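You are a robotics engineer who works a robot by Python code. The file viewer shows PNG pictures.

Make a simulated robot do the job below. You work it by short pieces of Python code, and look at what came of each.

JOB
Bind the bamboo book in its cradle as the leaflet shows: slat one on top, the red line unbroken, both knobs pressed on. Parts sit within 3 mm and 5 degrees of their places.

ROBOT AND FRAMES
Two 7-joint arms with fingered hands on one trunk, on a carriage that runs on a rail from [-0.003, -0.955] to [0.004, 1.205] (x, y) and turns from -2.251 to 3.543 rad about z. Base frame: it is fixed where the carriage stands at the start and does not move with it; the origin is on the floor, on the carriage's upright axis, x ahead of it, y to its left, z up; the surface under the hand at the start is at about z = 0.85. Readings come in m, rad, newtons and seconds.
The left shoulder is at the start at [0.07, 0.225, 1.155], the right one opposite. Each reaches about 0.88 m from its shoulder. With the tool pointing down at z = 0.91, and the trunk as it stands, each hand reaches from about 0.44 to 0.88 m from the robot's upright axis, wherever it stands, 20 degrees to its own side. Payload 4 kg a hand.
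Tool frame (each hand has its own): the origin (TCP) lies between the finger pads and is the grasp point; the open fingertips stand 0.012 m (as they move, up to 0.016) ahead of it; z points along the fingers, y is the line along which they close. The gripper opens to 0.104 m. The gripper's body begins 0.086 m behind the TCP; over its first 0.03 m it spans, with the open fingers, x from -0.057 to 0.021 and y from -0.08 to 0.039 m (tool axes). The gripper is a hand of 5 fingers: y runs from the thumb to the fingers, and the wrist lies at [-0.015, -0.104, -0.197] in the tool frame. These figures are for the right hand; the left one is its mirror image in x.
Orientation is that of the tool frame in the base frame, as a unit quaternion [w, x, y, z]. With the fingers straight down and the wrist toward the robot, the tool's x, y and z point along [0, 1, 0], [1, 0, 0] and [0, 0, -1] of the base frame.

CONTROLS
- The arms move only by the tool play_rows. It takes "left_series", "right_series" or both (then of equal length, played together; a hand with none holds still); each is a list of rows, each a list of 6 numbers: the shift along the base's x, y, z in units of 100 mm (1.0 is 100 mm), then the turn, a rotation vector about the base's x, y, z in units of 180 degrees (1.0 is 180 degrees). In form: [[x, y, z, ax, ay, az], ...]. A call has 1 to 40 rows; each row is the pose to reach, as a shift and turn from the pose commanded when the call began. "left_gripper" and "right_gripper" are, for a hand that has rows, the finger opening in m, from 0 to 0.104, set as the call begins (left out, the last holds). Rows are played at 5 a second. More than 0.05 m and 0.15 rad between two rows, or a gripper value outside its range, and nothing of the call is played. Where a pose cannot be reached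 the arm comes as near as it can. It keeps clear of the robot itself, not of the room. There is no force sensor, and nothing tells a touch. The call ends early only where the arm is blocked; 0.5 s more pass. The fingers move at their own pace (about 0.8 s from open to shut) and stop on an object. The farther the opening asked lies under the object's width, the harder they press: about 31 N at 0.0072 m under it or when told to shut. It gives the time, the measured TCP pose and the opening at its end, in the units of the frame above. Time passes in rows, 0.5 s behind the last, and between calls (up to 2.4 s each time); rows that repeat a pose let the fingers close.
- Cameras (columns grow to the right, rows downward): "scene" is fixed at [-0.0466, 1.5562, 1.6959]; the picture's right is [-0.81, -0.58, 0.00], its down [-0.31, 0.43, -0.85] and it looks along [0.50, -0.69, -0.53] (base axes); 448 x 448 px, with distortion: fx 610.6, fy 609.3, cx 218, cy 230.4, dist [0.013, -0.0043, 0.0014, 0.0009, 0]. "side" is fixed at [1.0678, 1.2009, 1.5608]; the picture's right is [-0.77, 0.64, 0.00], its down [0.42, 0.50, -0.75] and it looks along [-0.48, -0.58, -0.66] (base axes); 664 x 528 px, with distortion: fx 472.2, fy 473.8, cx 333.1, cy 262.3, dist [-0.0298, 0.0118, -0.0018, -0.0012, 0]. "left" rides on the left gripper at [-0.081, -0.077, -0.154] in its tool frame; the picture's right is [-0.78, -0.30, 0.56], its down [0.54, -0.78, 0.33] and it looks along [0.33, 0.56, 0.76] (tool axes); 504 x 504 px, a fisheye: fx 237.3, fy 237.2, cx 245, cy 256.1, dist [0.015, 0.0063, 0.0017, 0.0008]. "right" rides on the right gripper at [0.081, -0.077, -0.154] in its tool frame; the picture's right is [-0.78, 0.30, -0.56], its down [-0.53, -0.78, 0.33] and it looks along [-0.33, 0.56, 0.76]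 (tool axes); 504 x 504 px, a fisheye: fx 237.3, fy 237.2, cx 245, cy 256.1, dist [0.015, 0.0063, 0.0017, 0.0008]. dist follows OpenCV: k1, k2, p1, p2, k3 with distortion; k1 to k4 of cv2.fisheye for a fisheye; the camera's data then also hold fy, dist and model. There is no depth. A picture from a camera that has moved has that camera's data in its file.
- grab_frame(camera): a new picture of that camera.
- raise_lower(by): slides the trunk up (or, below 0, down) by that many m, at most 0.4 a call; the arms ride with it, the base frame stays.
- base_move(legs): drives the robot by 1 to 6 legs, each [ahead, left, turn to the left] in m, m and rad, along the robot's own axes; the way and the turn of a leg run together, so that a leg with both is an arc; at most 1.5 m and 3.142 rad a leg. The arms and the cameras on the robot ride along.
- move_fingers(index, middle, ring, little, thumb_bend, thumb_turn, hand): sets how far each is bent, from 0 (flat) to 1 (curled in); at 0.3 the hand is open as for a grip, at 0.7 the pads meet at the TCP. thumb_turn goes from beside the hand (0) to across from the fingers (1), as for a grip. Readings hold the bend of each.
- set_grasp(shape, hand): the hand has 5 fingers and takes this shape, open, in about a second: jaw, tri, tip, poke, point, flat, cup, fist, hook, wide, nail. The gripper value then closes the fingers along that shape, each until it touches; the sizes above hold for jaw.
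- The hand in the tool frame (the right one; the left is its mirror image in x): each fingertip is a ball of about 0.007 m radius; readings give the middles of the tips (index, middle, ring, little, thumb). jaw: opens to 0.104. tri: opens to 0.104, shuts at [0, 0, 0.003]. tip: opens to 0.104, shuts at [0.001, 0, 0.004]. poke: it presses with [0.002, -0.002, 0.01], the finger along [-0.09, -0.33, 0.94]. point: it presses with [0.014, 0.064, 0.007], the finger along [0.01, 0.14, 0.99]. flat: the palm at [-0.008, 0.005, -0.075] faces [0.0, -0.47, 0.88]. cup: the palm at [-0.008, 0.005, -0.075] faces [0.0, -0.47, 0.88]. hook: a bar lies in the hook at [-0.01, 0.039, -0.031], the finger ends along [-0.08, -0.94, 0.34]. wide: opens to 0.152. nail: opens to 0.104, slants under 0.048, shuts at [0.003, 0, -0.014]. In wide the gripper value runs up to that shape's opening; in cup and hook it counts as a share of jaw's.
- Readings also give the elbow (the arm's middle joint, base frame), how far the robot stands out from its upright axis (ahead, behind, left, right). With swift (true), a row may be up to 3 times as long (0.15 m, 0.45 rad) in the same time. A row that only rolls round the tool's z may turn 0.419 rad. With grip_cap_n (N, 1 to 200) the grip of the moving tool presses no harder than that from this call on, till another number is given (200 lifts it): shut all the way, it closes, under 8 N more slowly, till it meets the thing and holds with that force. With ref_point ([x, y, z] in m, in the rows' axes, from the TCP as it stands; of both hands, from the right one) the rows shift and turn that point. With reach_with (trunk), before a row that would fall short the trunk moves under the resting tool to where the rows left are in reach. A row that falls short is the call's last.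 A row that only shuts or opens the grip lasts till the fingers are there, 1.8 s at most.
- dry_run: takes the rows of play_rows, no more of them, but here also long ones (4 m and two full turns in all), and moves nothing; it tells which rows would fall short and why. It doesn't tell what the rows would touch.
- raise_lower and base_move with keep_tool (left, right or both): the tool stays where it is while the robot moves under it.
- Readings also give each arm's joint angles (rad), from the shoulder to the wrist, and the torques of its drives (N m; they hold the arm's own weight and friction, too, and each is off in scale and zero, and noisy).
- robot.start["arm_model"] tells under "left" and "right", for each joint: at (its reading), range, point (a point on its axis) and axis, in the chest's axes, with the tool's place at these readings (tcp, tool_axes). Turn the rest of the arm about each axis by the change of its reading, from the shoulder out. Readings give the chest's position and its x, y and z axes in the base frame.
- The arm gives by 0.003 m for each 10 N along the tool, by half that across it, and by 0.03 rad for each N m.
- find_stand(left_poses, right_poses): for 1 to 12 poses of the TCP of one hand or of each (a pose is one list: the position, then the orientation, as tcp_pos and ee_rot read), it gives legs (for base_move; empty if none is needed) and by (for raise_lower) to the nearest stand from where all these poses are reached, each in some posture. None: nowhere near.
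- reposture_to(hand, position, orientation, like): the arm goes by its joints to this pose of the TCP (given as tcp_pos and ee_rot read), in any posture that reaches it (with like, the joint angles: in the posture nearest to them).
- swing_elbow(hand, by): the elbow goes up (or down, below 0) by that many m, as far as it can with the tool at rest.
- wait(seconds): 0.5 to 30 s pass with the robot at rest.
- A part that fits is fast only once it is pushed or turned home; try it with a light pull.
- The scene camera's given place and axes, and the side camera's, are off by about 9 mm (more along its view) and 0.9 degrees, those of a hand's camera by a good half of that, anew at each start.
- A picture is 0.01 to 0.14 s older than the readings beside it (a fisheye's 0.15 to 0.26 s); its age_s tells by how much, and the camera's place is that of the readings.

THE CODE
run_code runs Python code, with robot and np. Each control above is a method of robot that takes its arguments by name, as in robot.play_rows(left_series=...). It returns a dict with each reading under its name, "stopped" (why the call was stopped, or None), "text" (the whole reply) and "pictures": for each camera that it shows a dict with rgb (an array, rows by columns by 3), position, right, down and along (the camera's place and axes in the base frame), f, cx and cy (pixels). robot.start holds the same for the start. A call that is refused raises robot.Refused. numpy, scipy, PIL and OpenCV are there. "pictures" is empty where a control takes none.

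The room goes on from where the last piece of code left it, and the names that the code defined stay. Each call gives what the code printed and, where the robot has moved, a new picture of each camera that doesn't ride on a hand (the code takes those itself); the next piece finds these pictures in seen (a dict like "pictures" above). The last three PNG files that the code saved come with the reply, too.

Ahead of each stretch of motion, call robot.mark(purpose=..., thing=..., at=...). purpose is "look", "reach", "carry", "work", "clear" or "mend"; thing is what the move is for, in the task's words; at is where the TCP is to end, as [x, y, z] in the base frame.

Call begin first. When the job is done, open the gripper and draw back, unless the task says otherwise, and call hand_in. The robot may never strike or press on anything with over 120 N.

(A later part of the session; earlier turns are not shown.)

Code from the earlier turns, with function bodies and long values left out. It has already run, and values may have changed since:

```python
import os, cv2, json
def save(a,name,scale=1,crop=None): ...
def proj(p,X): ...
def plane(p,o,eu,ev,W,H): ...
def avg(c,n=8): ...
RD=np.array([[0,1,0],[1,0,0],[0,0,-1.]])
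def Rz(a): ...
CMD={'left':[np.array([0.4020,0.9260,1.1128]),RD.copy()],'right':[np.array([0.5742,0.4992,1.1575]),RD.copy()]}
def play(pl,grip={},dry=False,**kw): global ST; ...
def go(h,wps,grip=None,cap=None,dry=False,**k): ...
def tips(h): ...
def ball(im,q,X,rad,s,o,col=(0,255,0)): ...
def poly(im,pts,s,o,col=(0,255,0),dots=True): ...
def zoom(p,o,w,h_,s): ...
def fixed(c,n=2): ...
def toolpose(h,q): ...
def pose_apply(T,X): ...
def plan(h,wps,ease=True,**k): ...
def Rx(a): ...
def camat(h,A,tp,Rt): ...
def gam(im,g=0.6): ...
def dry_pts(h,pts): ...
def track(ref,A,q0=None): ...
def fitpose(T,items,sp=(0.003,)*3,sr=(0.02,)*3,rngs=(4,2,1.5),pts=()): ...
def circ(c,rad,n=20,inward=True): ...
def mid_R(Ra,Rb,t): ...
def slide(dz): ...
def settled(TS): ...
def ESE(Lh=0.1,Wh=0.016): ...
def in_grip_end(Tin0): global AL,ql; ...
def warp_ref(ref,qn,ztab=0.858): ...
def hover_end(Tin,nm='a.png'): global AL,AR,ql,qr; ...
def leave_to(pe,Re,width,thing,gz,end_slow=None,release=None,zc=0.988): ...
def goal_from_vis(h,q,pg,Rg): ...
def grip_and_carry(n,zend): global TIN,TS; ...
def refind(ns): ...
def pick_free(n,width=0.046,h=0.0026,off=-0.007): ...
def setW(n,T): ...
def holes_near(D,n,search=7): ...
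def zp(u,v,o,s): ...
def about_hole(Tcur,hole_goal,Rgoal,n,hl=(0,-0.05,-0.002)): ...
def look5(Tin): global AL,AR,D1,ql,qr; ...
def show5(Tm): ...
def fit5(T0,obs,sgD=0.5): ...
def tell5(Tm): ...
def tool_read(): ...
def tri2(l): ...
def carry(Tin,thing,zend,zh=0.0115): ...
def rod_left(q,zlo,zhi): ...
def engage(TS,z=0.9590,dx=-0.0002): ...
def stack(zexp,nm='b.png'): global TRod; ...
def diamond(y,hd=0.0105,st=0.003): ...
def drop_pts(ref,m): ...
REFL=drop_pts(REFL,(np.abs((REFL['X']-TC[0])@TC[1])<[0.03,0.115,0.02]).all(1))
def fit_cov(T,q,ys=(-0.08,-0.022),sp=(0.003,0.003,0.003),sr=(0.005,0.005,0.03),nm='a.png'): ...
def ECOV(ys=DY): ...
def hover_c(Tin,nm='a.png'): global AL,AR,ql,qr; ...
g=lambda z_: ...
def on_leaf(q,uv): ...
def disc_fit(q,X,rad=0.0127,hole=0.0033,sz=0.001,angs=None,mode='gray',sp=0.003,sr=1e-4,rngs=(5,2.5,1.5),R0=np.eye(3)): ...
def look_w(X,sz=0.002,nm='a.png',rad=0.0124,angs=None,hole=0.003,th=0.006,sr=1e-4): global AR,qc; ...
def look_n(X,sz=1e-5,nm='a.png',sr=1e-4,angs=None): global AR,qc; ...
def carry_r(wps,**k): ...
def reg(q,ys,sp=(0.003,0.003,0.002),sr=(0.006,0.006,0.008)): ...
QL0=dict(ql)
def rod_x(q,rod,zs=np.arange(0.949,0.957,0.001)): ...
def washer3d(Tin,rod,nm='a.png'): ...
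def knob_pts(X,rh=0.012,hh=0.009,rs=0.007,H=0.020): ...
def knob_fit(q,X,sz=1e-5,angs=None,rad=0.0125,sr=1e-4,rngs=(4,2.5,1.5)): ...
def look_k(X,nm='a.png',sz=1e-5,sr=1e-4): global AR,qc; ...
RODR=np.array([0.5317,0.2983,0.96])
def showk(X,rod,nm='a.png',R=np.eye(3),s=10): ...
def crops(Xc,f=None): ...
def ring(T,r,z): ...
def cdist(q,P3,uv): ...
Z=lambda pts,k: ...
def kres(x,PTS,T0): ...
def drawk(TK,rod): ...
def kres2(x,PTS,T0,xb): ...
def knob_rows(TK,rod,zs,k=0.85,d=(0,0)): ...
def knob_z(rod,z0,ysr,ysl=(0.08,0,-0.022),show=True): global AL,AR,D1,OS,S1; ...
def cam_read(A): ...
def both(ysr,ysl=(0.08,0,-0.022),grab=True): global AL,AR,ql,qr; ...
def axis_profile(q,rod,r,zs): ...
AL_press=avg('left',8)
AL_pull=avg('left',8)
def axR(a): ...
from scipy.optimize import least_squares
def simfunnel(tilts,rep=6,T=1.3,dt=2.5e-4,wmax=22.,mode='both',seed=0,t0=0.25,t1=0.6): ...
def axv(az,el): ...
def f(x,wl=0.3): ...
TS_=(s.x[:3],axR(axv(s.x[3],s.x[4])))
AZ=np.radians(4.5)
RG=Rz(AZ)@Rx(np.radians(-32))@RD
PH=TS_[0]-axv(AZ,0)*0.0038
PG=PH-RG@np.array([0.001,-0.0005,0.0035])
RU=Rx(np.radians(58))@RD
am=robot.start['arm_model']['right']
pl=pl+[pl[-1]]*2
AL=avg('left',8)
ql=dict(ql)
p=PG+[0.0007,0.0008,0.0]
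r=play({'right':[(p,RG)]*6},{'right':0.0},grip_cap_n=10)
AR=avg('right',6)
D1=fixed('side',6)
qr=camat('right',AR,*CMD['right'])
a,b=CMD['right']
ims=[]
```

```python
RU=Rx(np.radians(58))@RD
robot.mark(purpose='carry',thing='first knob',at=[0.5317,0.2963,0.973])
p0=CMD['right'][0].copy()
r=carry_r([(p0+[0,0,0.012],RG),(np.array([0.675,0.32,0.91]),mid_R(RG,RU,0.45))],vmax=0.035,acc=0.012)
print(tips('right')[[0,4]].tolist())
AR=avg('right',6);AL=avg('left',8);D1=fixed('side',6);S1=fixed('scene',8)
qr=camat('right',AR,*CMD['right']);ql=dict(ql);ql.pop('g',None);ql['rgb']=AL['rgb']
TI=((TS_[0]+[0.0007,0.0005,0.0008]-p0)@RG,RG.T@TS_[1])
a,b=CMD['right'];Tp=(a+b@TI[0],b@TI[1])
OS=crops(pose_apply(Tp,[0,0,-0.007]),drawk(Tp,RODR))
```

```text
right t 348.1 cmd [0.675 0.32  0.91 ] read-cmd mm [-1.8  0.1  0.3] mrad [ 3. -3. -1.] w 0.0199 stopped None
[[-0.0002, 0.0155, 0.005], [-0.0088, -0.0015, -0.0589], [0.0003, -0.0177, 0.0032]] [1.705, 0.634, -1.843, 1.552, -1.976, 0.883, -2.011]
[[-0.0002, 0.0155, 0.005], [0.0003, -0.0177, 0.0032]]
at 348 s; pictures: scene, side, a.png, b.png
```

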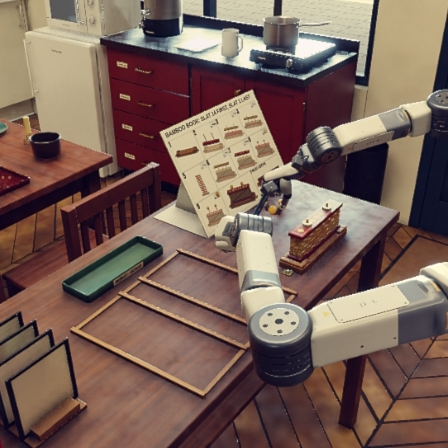

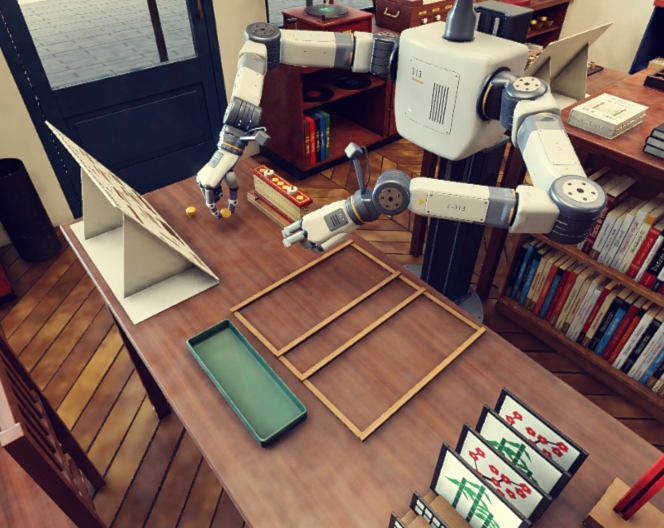

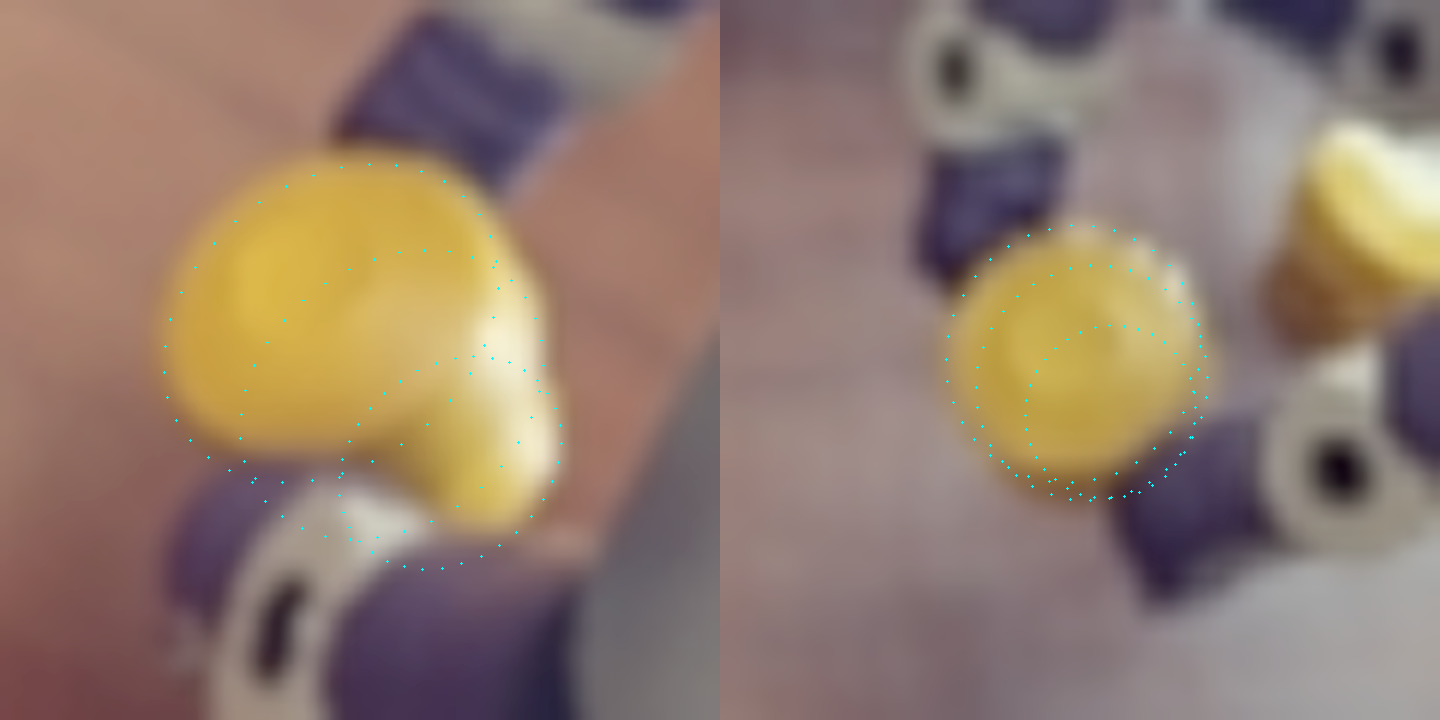

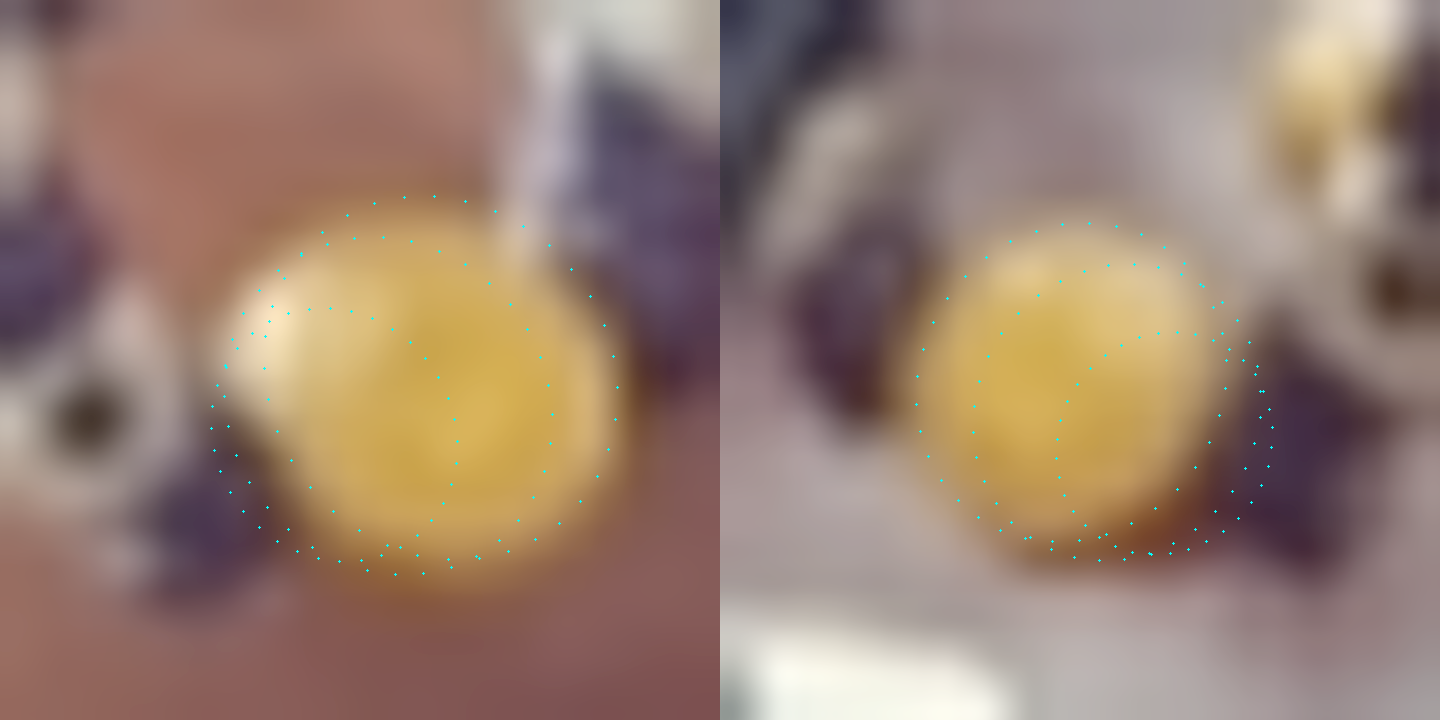

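```python
TI=(TI[0]+np.array([0.0002,0.0006,-0.0003]),TI[1])
ax=RU@TI[1][:,2];RU2=axR(ax).T@RU;print(ax,RU2.round(2))
pb=TI[0]+TI[1][:,2]*(-0.021)
PHV=np.array([RODR[0],RODR[1],0.9700])-RU2@pb;print(PHV)
R0=CMD['right'][1]
r=carry_r([(np.array([0.63,0.305,1.0]),mid_R(R0,RU2,0.6)),(PHV+[0,0,0.014],RU2),(PHV,RU2)],vmax=0.04,acc=0.012,rnd=0.025,slow=[(-0.012,None,0.005)])
both((0.08,0.022,0,-0.022));D1=fixed('side',6);S1=fixed('scene',8)
a,b=toolpose('right',qr);Tp=(a+b@TI[0],b@TI[1]);print(Tp[0],Tp[1][:,2])
OS=crops(np.array([RODR[0],RODR[1],0.974]),drawk(Tp,RODR))
```

```text
[-0.00856772  0.03363004  0.99939763] [[ 0.01  1.   -0.  ]
 [ 0.5   0.    0.87]
 [ 0.87 -0.01 -0.5 ]]
[0.5315988  0.29457577 0.988051  ]
right t 351.3 cmd [0.5316 0.2946 0.9881] read-cmd mm [-1.3 -0.4 -1.3] mrad [ 3. -1. -2.] w 0.0199 stopped None
[[-0.0002, 0.0155, 0.005], [-0.0088, -0.0015, -0.0589], [0.0003, -0.0177, 0.0032]] [1.449, 1.274, -1.599, 2.056, -1.466, 0.311, -2.121]
reg (144, 192, 0.063) [(48, 0.25)] [ 0.  -3.3  0.1] [(50, 0.22)] right vis-cmd [ 0.4 -1.  -2.2] [-0.6  0.5 -4.6]
[0.53216788 0.29728827 0.98876327] [4.72495135e-04 6.20909918e-04 9.99999696e-01]
at 351 s; pictures: scene, side, a.png, b.png
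```

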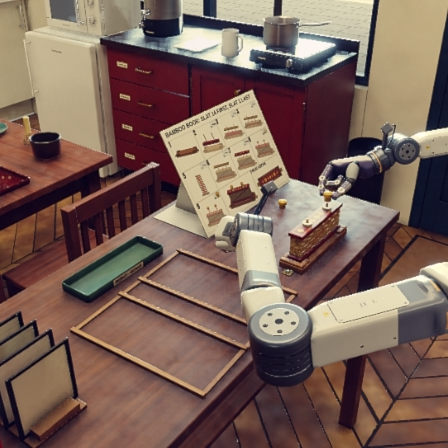

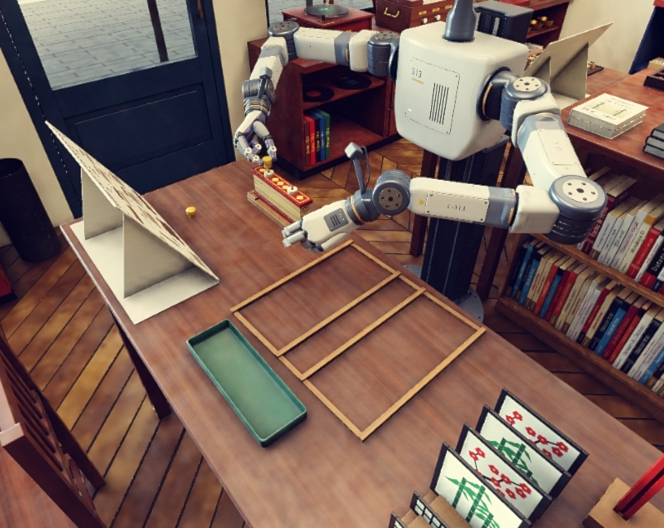

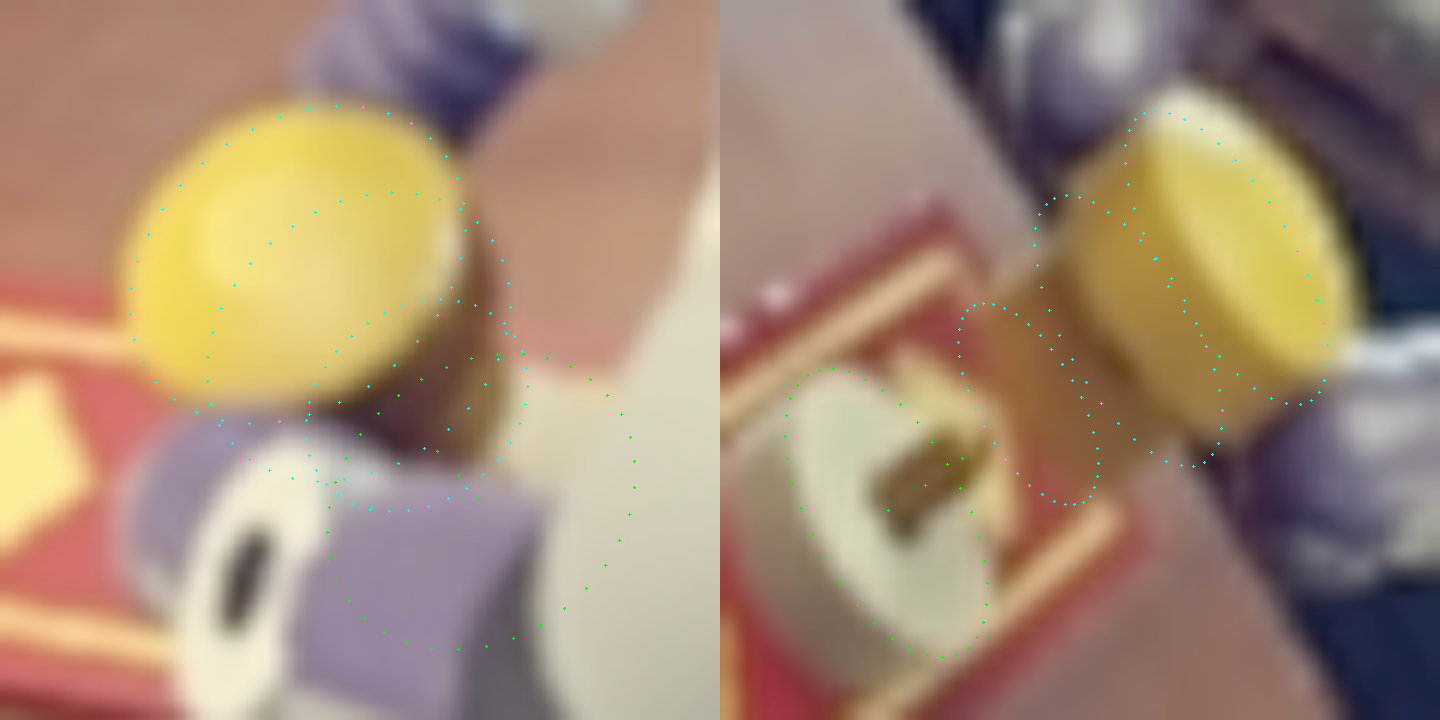

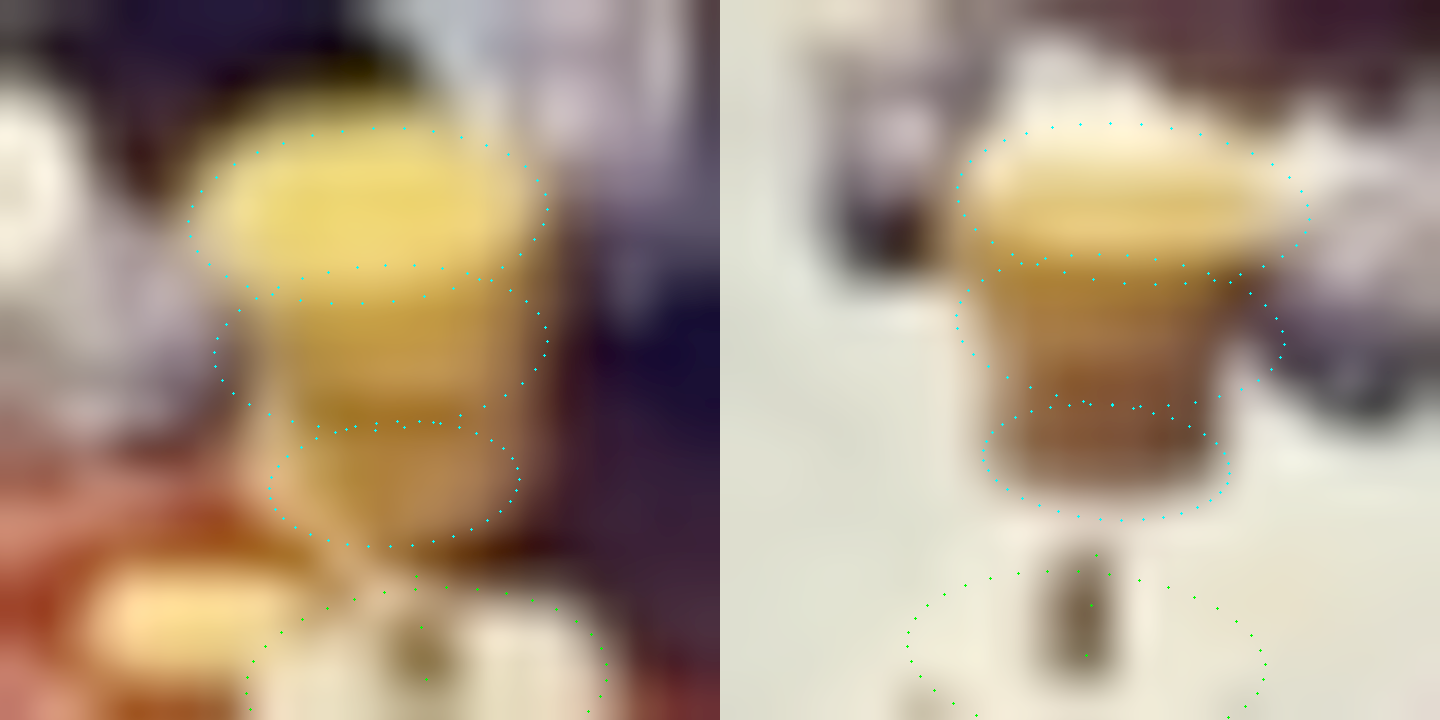

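```python
def fitk(PT,T0,rod,zw=0.9535):
    d=np.array([rod[0],rod[1],zw])-qr['position'];d/=np.linalg.norm(d)
    def f(x):
        T=(x[:3],axR([x[3],x[4],1]));G=[(x[5],0),(x[5],x[6]),(0.0085,x[7])]
        q2=dict(qr);q2.pop('g',None);q2['position']=qr['position']+d*x[8]
        return np.concatenate([cdist(q2 if q is qr else q,ring(T,*G[k]),uv)/0.35 for q,k,uv in PT]+[[x[3]/0.1,x[4]/0.1,(x[5]-0.012)/0.0003,(x[6]+0.008)/0.001,(x[7]+0.0208)/0.0006,x[8]/0.002]])
    s=least_squares(f,np.r_[T0[0],0,0,0.012,-0.008,-0.021,0],x_scale=[1e-3]*3+[.1,.1]+[1e-3]*4,loss='soft_l1')
    T=(s.x[:3],axR([s.x[3],s.x[4],1]));pb=pose_apply(T,[0,0,s.x[7]])
    C=np.linalg.inv(s.jac.T@s.jac);print(s.x.round(4),'sd',np.sqrt(np.diag(C)).round(4),'rms',np.sqrt((s.fun**2).mean()).round(2));print('bottom',pb.round(4),'off rod mm',((pb-rod)[:2]*1000).round(2));return T
PT=[(qr,0,[zp(u,v,*OS[0]) for u,v in [(122,290),(140,215),(200,140),(280,103),(350,100),(420,130),(465,200),(455,270),(410,340),(350,390),(165,385),(130,345)]]),
(qr,2,[zp(u,v,*OS[0]) for u,v in [(507,390),(495,440),(478,470)]]),
(ql,0,[zp(u-720,v,*OS[1]) for u,v in [(1145,115),(1152,175),(1185,255),(1240,330),(1295,375),(1335,370),(1362,320),(1170,88)]]),
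(ql,1,[zp(u-720,v,*OS[1]) for u,v in [(1068,185),(1072,260),(1105,335),(1160,405),(1215,445)]]),
(ql,2,[zp(u-720,v,*OS[1]) for u,v in [(975,320),(985,380),(1020,440),(1070,490),(1110,490)]])]
TK=fitk(PT,Tp,RODR)
KG=np.array([0.012,0.012,-0.008,0.0085,-0.0208])
print('rod x off',rod_x(ql,RODR,np.arange(0.954,0.960,0.001)))
OS=crops(np.array([RODR[0],RODR[1],0.974]),drawk(TK,RODR))
```

```text
[ 0.5321  0.2968  0.9906  0.0274 -0.0461  0.0121 -0.0084 -0.0207 -0.0011] sd [0.0002 0.0002 0.0002 0.0142 0.0143 0.0002 0.0003 0.0003 0.0019] rms 0.83
bottom [0.5315 0.2978 0.97  ] off rod mm [-0.19 -0.54]
rod x off [-0.27, -0.07, 0.05, 0.24]
at 351 s; pictures: a.png, b.png
```

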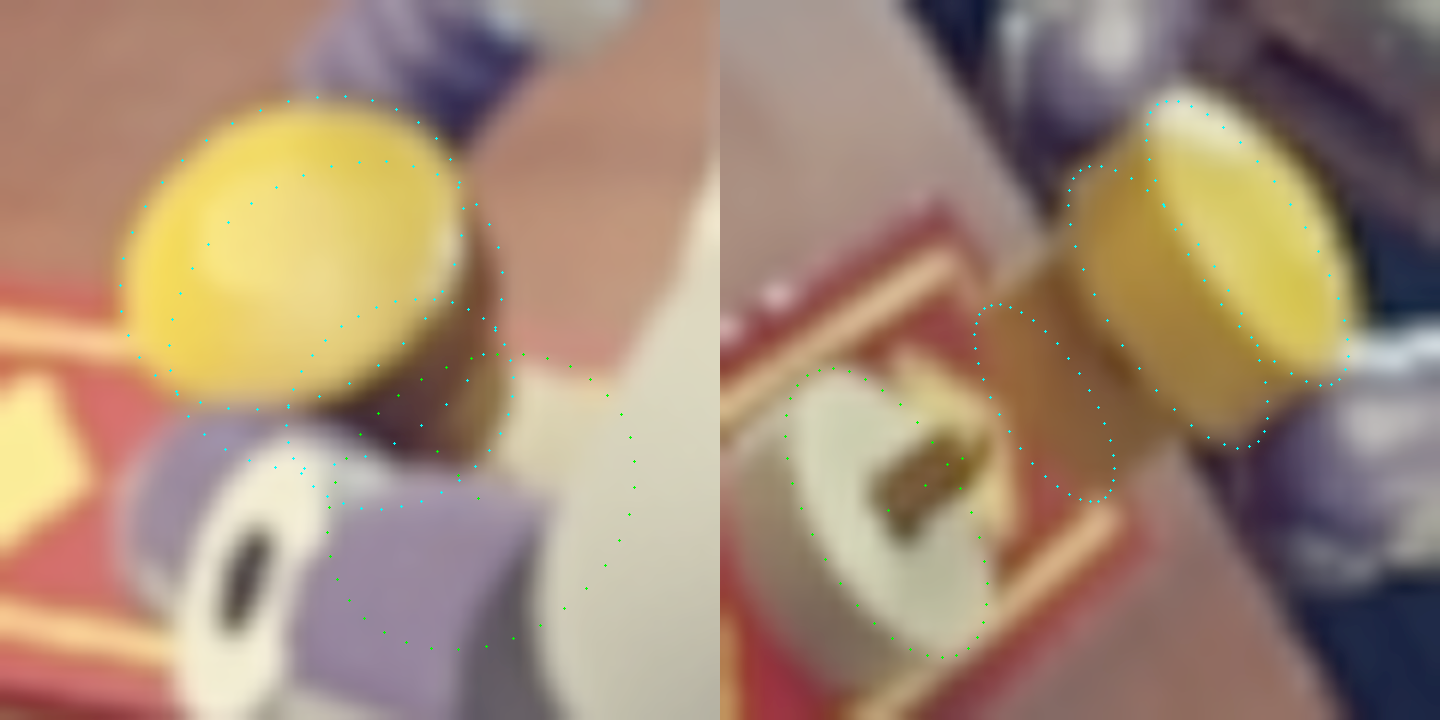

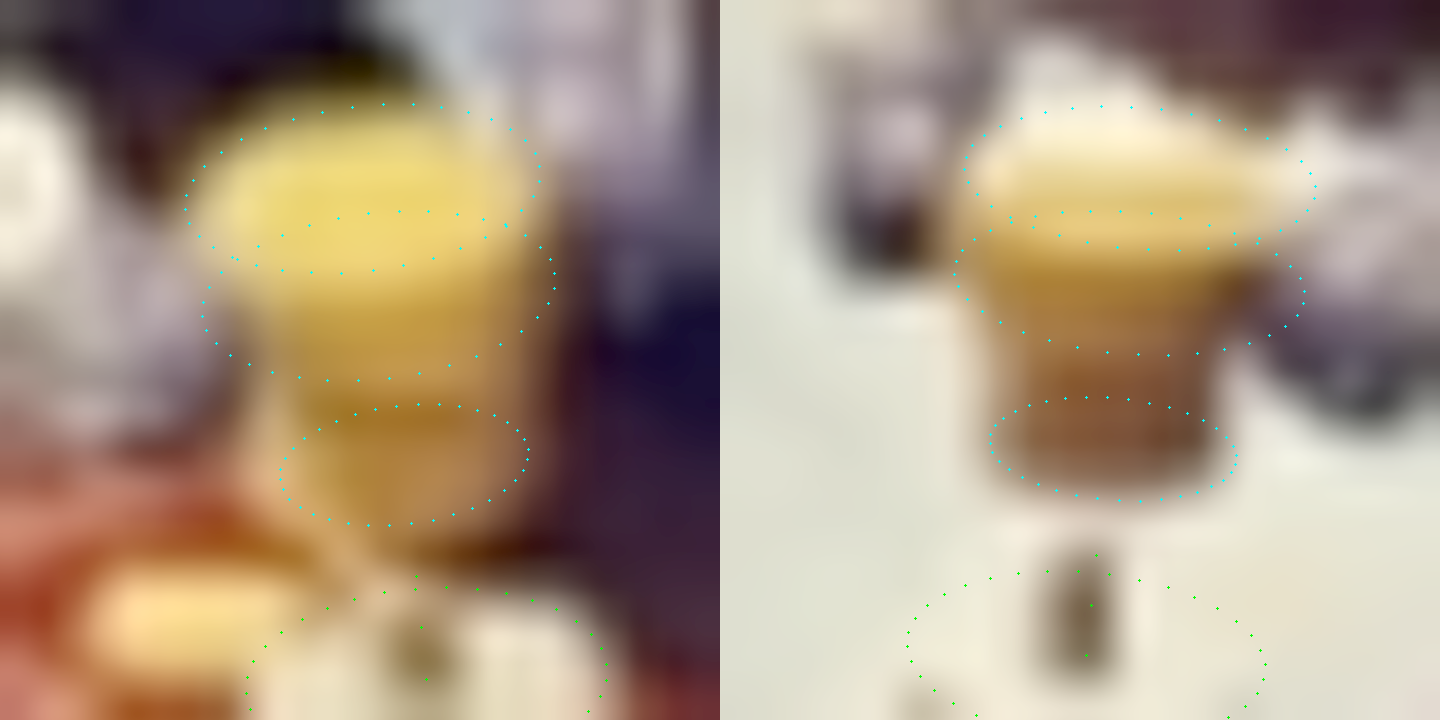

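```python
pl=knob_rows(TK,RODR,[0.9680,0.9660,0.9642,0.9625,0.9605,0.9585,0.9570,0.9565,0.9565],k=0.75)
r=play({'right':pl});print(tips('right')[[0,4]].tolist())
both((0.08,0.022,0,-0.022));D1=fixed('side',6);S1=fixed('scene',8)
Tp=(np.array([RODR[0],RODR[1],0.9565+0.0208]),np.eye(3))
OS=crops(np.array([RODR[0],RODR[1],0.966]),drawk(Tp,RODR))
```

```text
right t 353.2 cmd [0.5314 0.2957 0.9748] read-cmd mm [-0.3 -2.1 -2.5] mrad [ 0. -3. -0.] w 0.0199 stopped None
[[-0.0002, 0.0155, 0.005], [0.0003, -0.0177, 0.0032]]
reg (144, 192, 0.064) [(48, 0.24)] [ 0.1 -3.3  0.1] [(56, 0.16)] right vis-cmd [ 0.4 -1.  -2.9] [ 0.8 -1.9 -3.5]
at 353 s; pictures: scene, side, a.png, b.png
```

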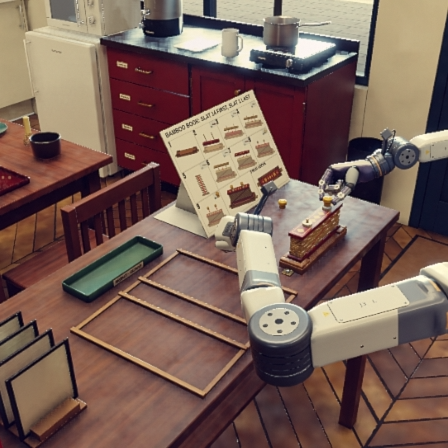

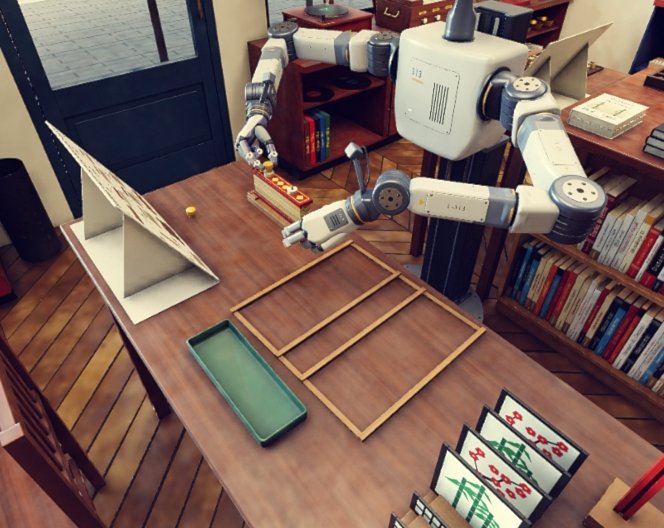

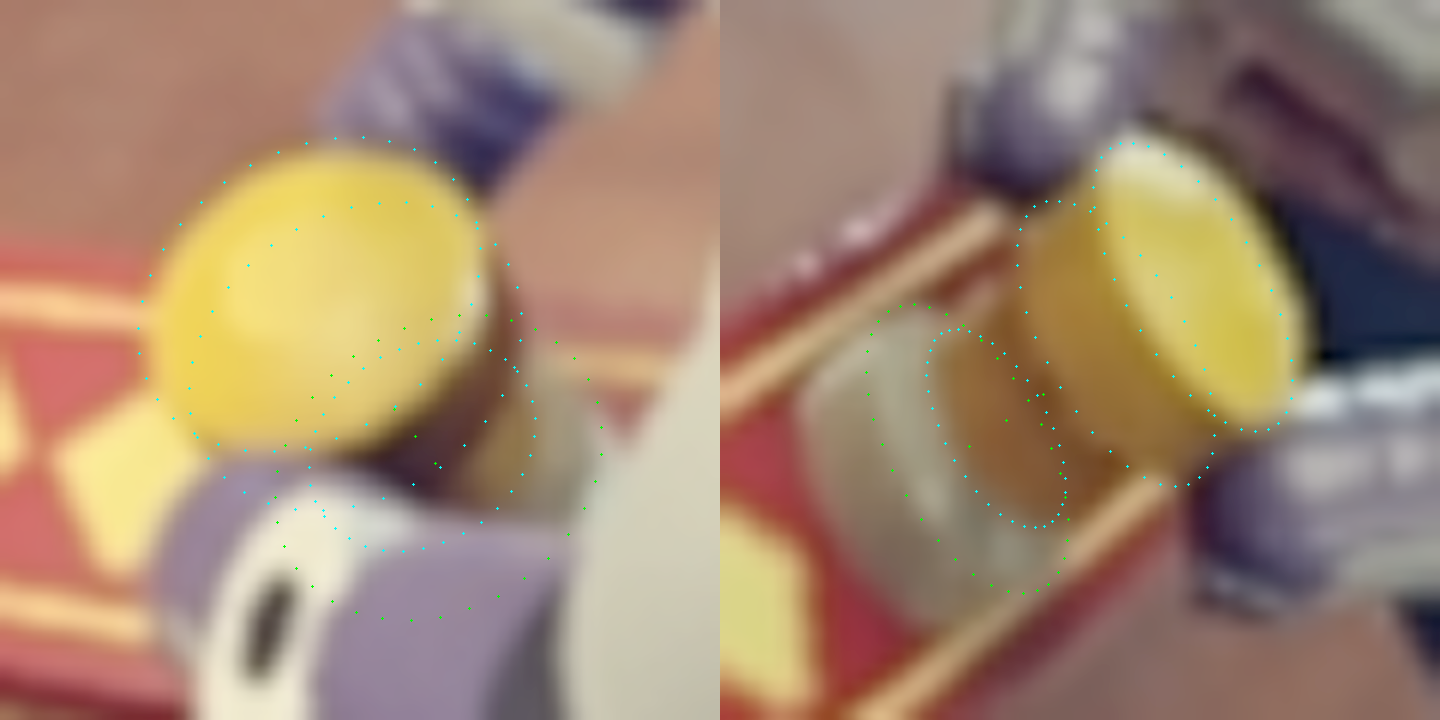

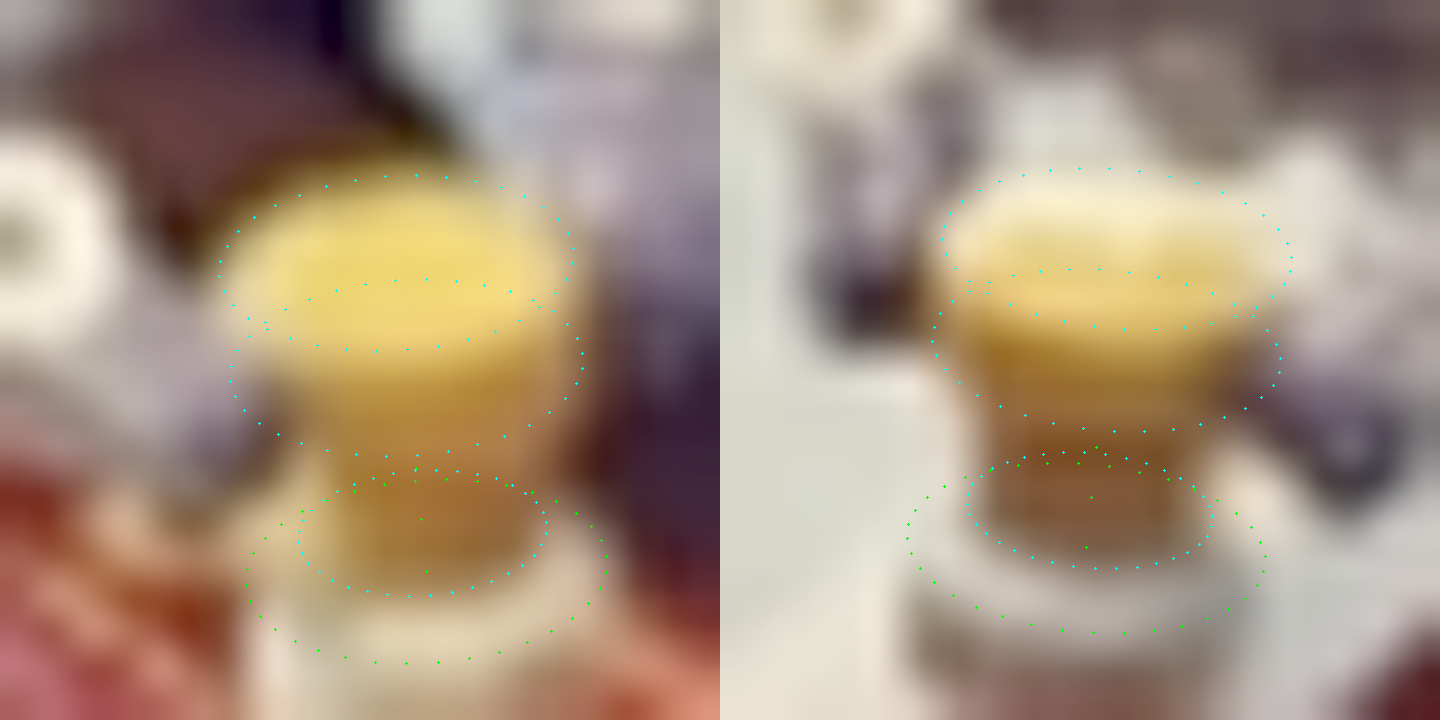

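```python
def kz(rod,z0,ysr,ysl=(0.08,0,-0.022),show=True,n=10):
    global AL,AR,D1,S1,OS
    AL=avg('left',n);AR=avg('right',4);both(ysr,ysl,grab=False)
    E=[e for e in circ([0,0,0],0.012,60,inward=False) if e[0][1]>0.004]
    T,info,M=fitpose((np.array([rod[0],rod[1],z0]),np.eye(3)),[(ql,E,'slat',-1)],sp=(0.0002,0.0002,0.004),sr=(1e-4,)*3,rngs=(4,2.5,1.5));print('rim z',T[0].round(4),info)
    if show:
        D1=fixed('side',4);S1=fixed('scene',4);OS=crops(np.array([rod[0],rod[1],0.966]),drawk((np.array([rod[0],rod[1],T[0][2]]),np.eye(3)),rod))
    return T[0][2]
YR=(0.08,0.022,0,-0.022)
z_a=kz(RODR,0.977,YR,show=False)
robot.mark(purpose='work',thing='first knob: press on',at=[0.5314,0.2957,0.969])
pK,RK=CMD['right'][0].copy(),CMD['right'][1].copy()
r=play({'right':[(pK-[0,0,d],RK) for d in (0.0008,0.0016,0.0024,0.003,0.003)]},{'right':0.0},grip_cap_n=20);print(tips('right')[[0,4]].tolist(),r['right_joint torques'])
z_b=kz(RODR,0.9755,YR)
```

```text
reg (145, 192, 0.064) [(48, 0.24)] [ 0.1 -3.3  0.1] [(56, 0.15)] right vis-cmd [ 0.3 -1.  -3. ] [ 0.9 -2.  -3.5]
rim z [0.5317 0.2983 0.978 ] [(23, 0.02)]
right t 354.4 cmd [0.5314 0.2957 0.9718] read-cmd mm [-0.1  0.2  1.7] mrad [ 0. -3. -0.] w 0.0164 stopped None
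[[-0.0005, 0.0135, 0.0027], [-0.0004, -0.0151, 0.0018]] [10.78, 1.62, 7.2, 1.47, 0.16, -0.61, -0.33]
reg (144, 192, 0.063) [(48, 0.24)] [-0.3 -3.3  0.3] [(59, 0.19)] right vis-cmd [-0.1 -1.5 -2.2] [-0.7  0.8 -4.5]
rim z [0.5316 0.2983 0.9753] [(23, 0.87)]
at 354 s; pictures: scene, side, a.png, b.png
```

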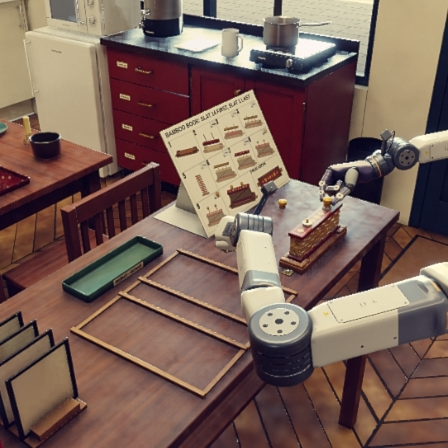

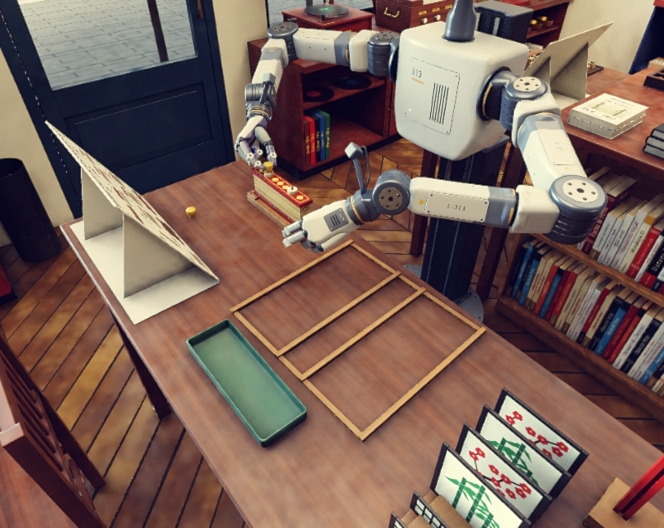

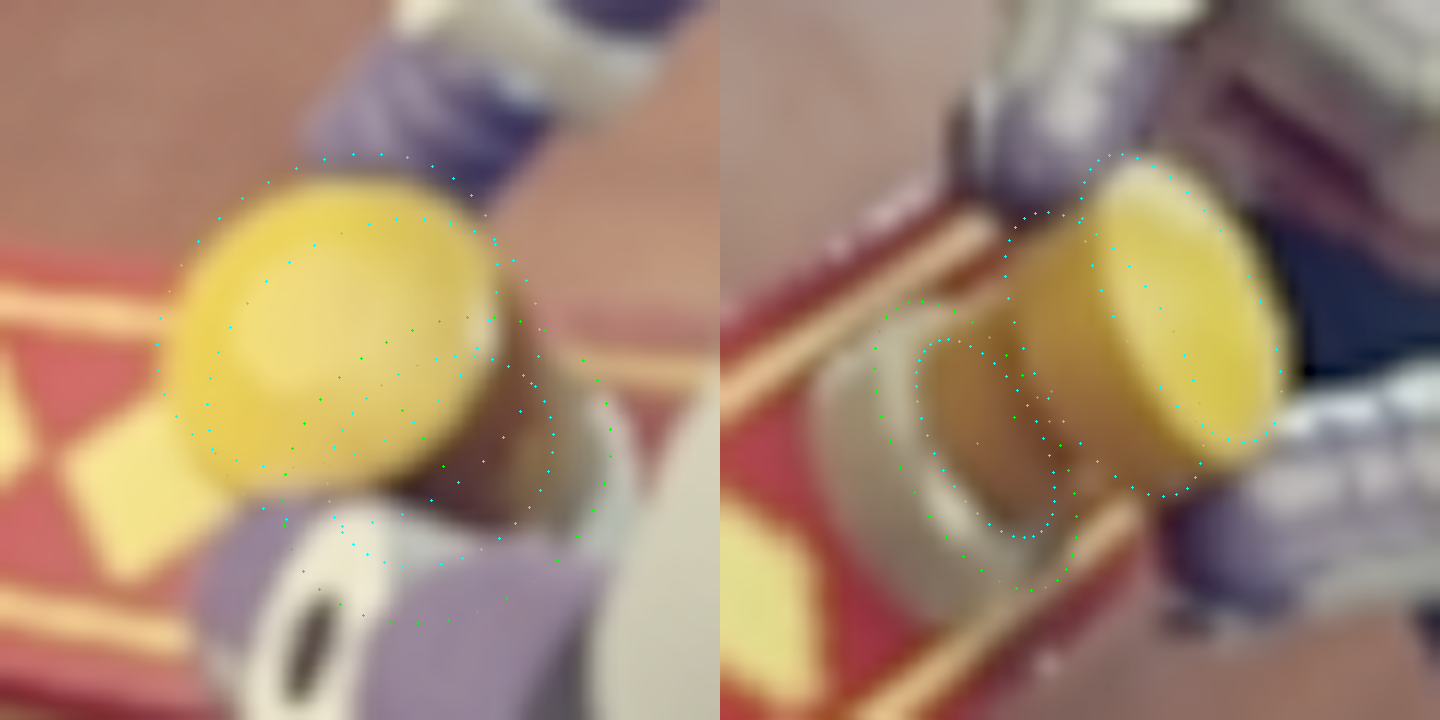

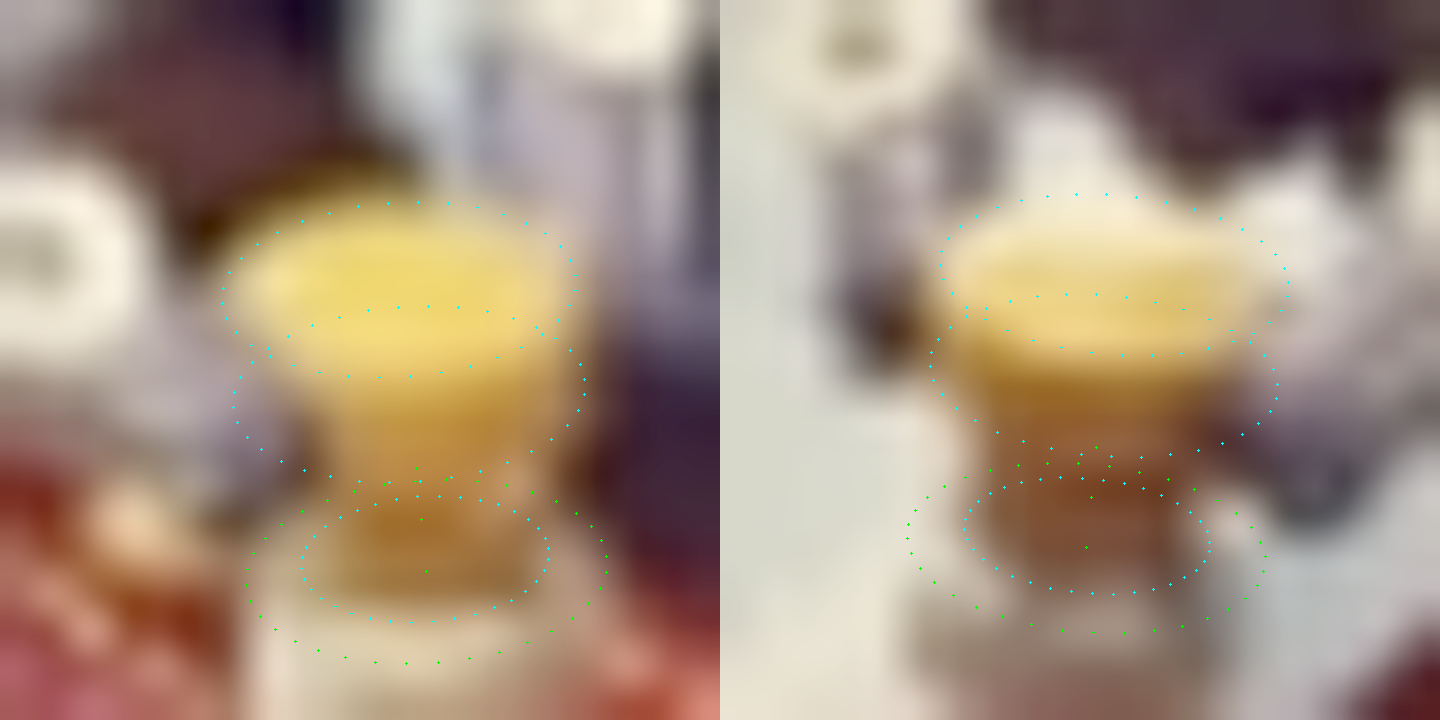

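```python
robot.mark(purpose='clear',thing='first knob',at=[0.5314,0.2957,0.9728])
r=play({'right':[(CMD['right'][0]+[0,0,0.001],RK)]*3},{'right':0.046});print(tips('right')[[0,4]].tolist())
z_c=kz(RODR,0.9755,YR)
```

```text
right t 355.5 cmd [0.5314 0.2957 0.9728] read-cmd mm [-0.3  0.2  0.5] mrad [ 0. -3. -0.] w 0.0458 stopped None
[[0.0, 0.0312, 0.0041], [-0.0002, -0.0315, 0.0025]]
reg (144, 192, 0.063) [(48, 0.24)] [-0.1 -3.4  0.1] [(60, 0.2)] right vis-cmd [ 0.2 -1.4 -2.7] [-1.9  0.8 -5. ]
rim z [0.5318 0.2983 0.9758] [(23, 0.07)]
at 356 s; pictures: scene, side, a.png, b.png
```

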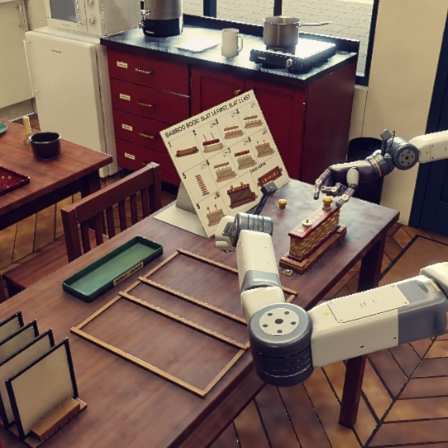

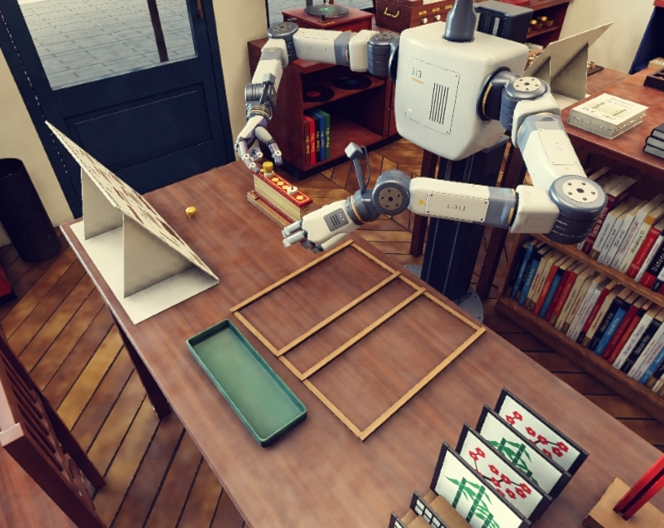

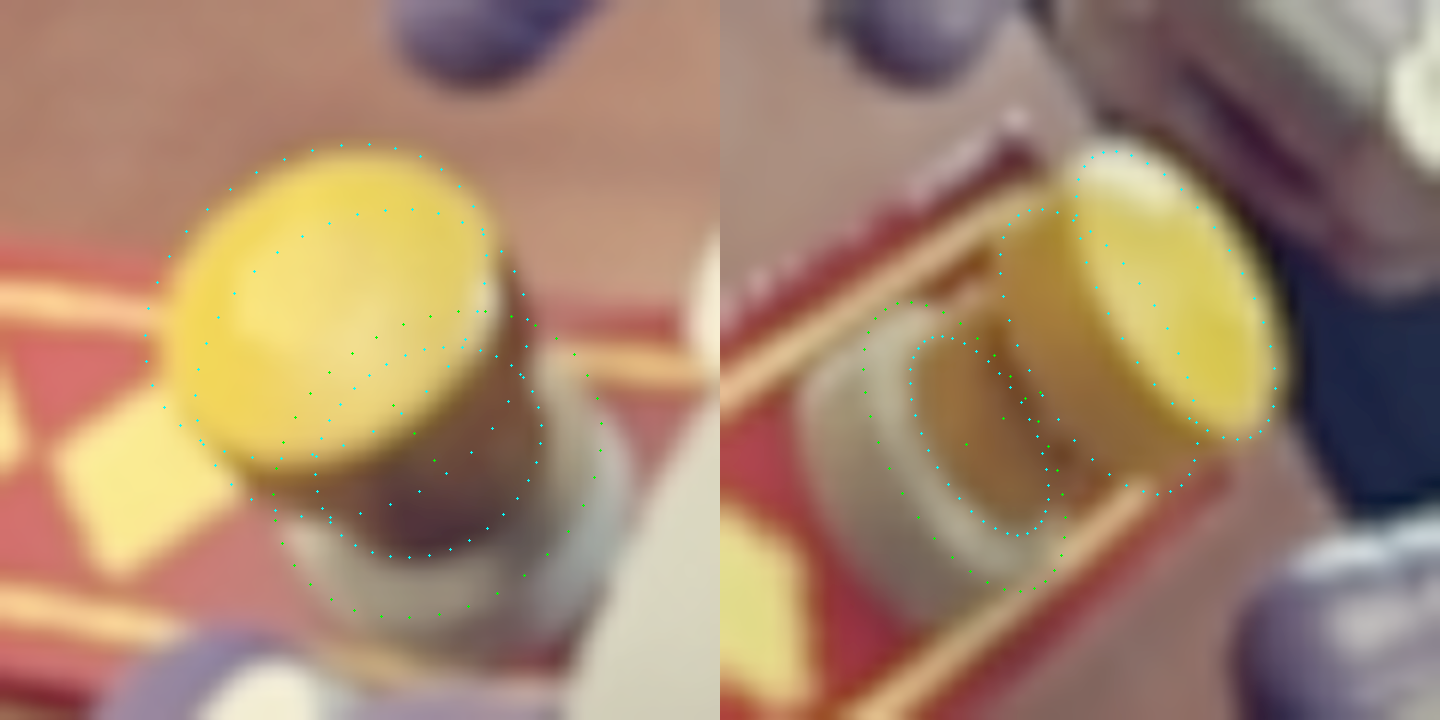

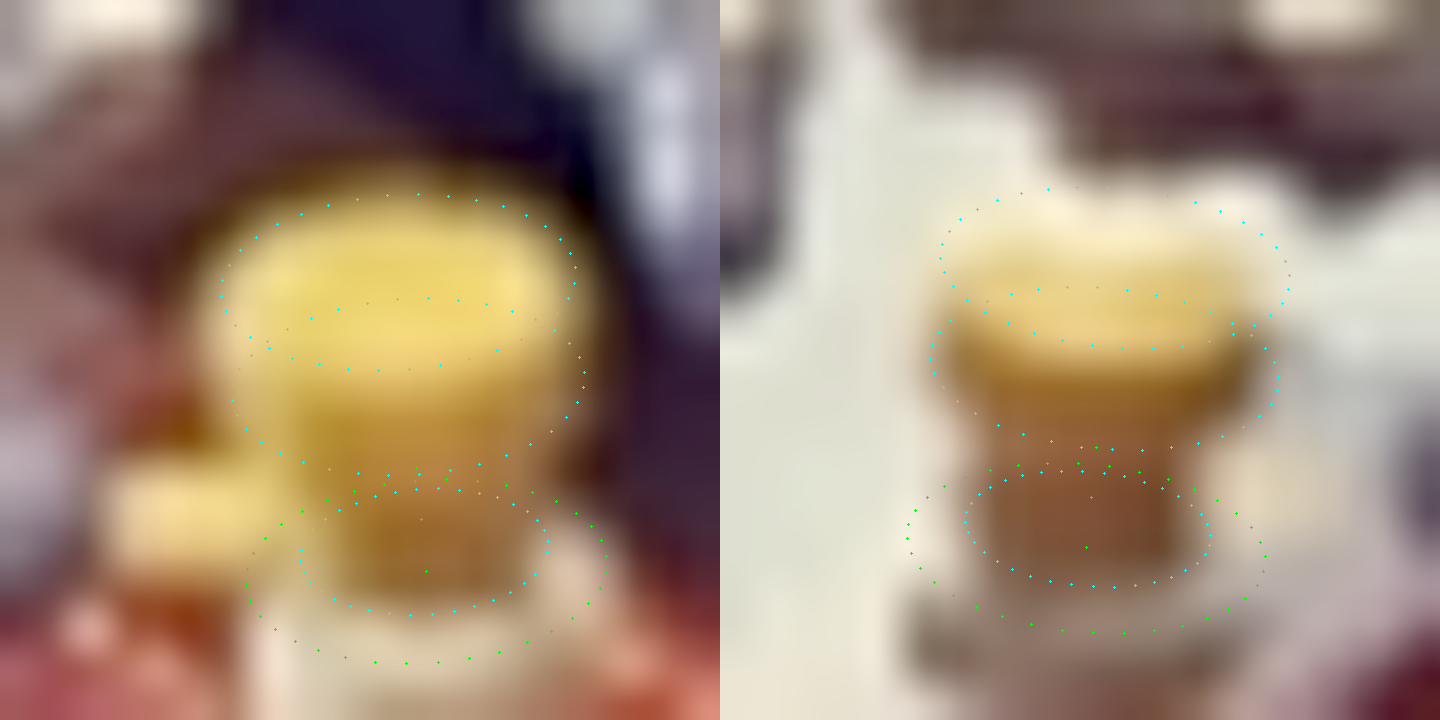

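```python
AL_free=AL
def kz_img(A,rod,z0=0.9755,ysl=(0.08,0,-0.022)):
    q=dict(QL0);q.pop('g',None);q['rgb']=A['rgb'];q,il0=track(warp_ref(REFL,QL0),A,q);q0=dict(q)
    q,il=reg(q,ysl,sp=(0.002,0.002,0.002),sr=(0.003,0.003,0.004))
    E=[e for e in circ([0,0,0],0.012,60,inward=False) if e[0][1]>0.004]
    T,info,M=fitpose((np.array([rod[0],rod[1],z0]),np.eye(3)),[(q,E,'slat',-1)],sp=(0.0002,0.0002,0.004),sr=(1e-4,)*3,rngs=(4,2.5,1.5));print(T[0].round(5),info,((q['position']-q0['position'])*1000).round(2));return q
qa=kz_img(AL_press,RODR);qb=kz_img(AL_free,RODR);qc_=kz_img(AL_pull,RODR)
ims=[]
for q in (qa,qb,qc_):
    d=q['position']-RODR;d[2]=0;d/=np.linalg.norm(d);e=np.cross([0,0,1],d)
    ims.append(gam(plane(q,np.array([RODR[0],RODR[1],0.987])-e*0.018+d*0.0085,e*0.00008,[0,0,-0.00008],450,650),0.7))
im=np.hstack(ims).copy()
for z in np.arange(0.94,0.986,0.005):
    v=int((0.987-z)/0.00008);cv2.putText(im,'%.3f'%z,(2,v+4),0,0.45,(0,255,255),1)
    for u in (445,895): cv2.line(im,(u-12,v),(u+17,v),(0,255,255),1)
save(im,'a.png')
import matplotlib
```

```text
[0.53176 0.2983  0.97522] [(23, 0.16)] [ 0.42 -2.19 -0.05]
[0.53181 0.2983  0.97582] [(23, 0.07)] [-0.08 -3.44  0.11]
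[0.53171 0.2983  0.9732 ] [(4, 0.29)] [ 0.02 -3.36  0.08]
Traceback (most recent call last):
  File "code198", line 17, in <module>
    import matplotlib
ModuleNotFoundError: No module named 'matplotlib'
at 356 s; pictures: a.png
```

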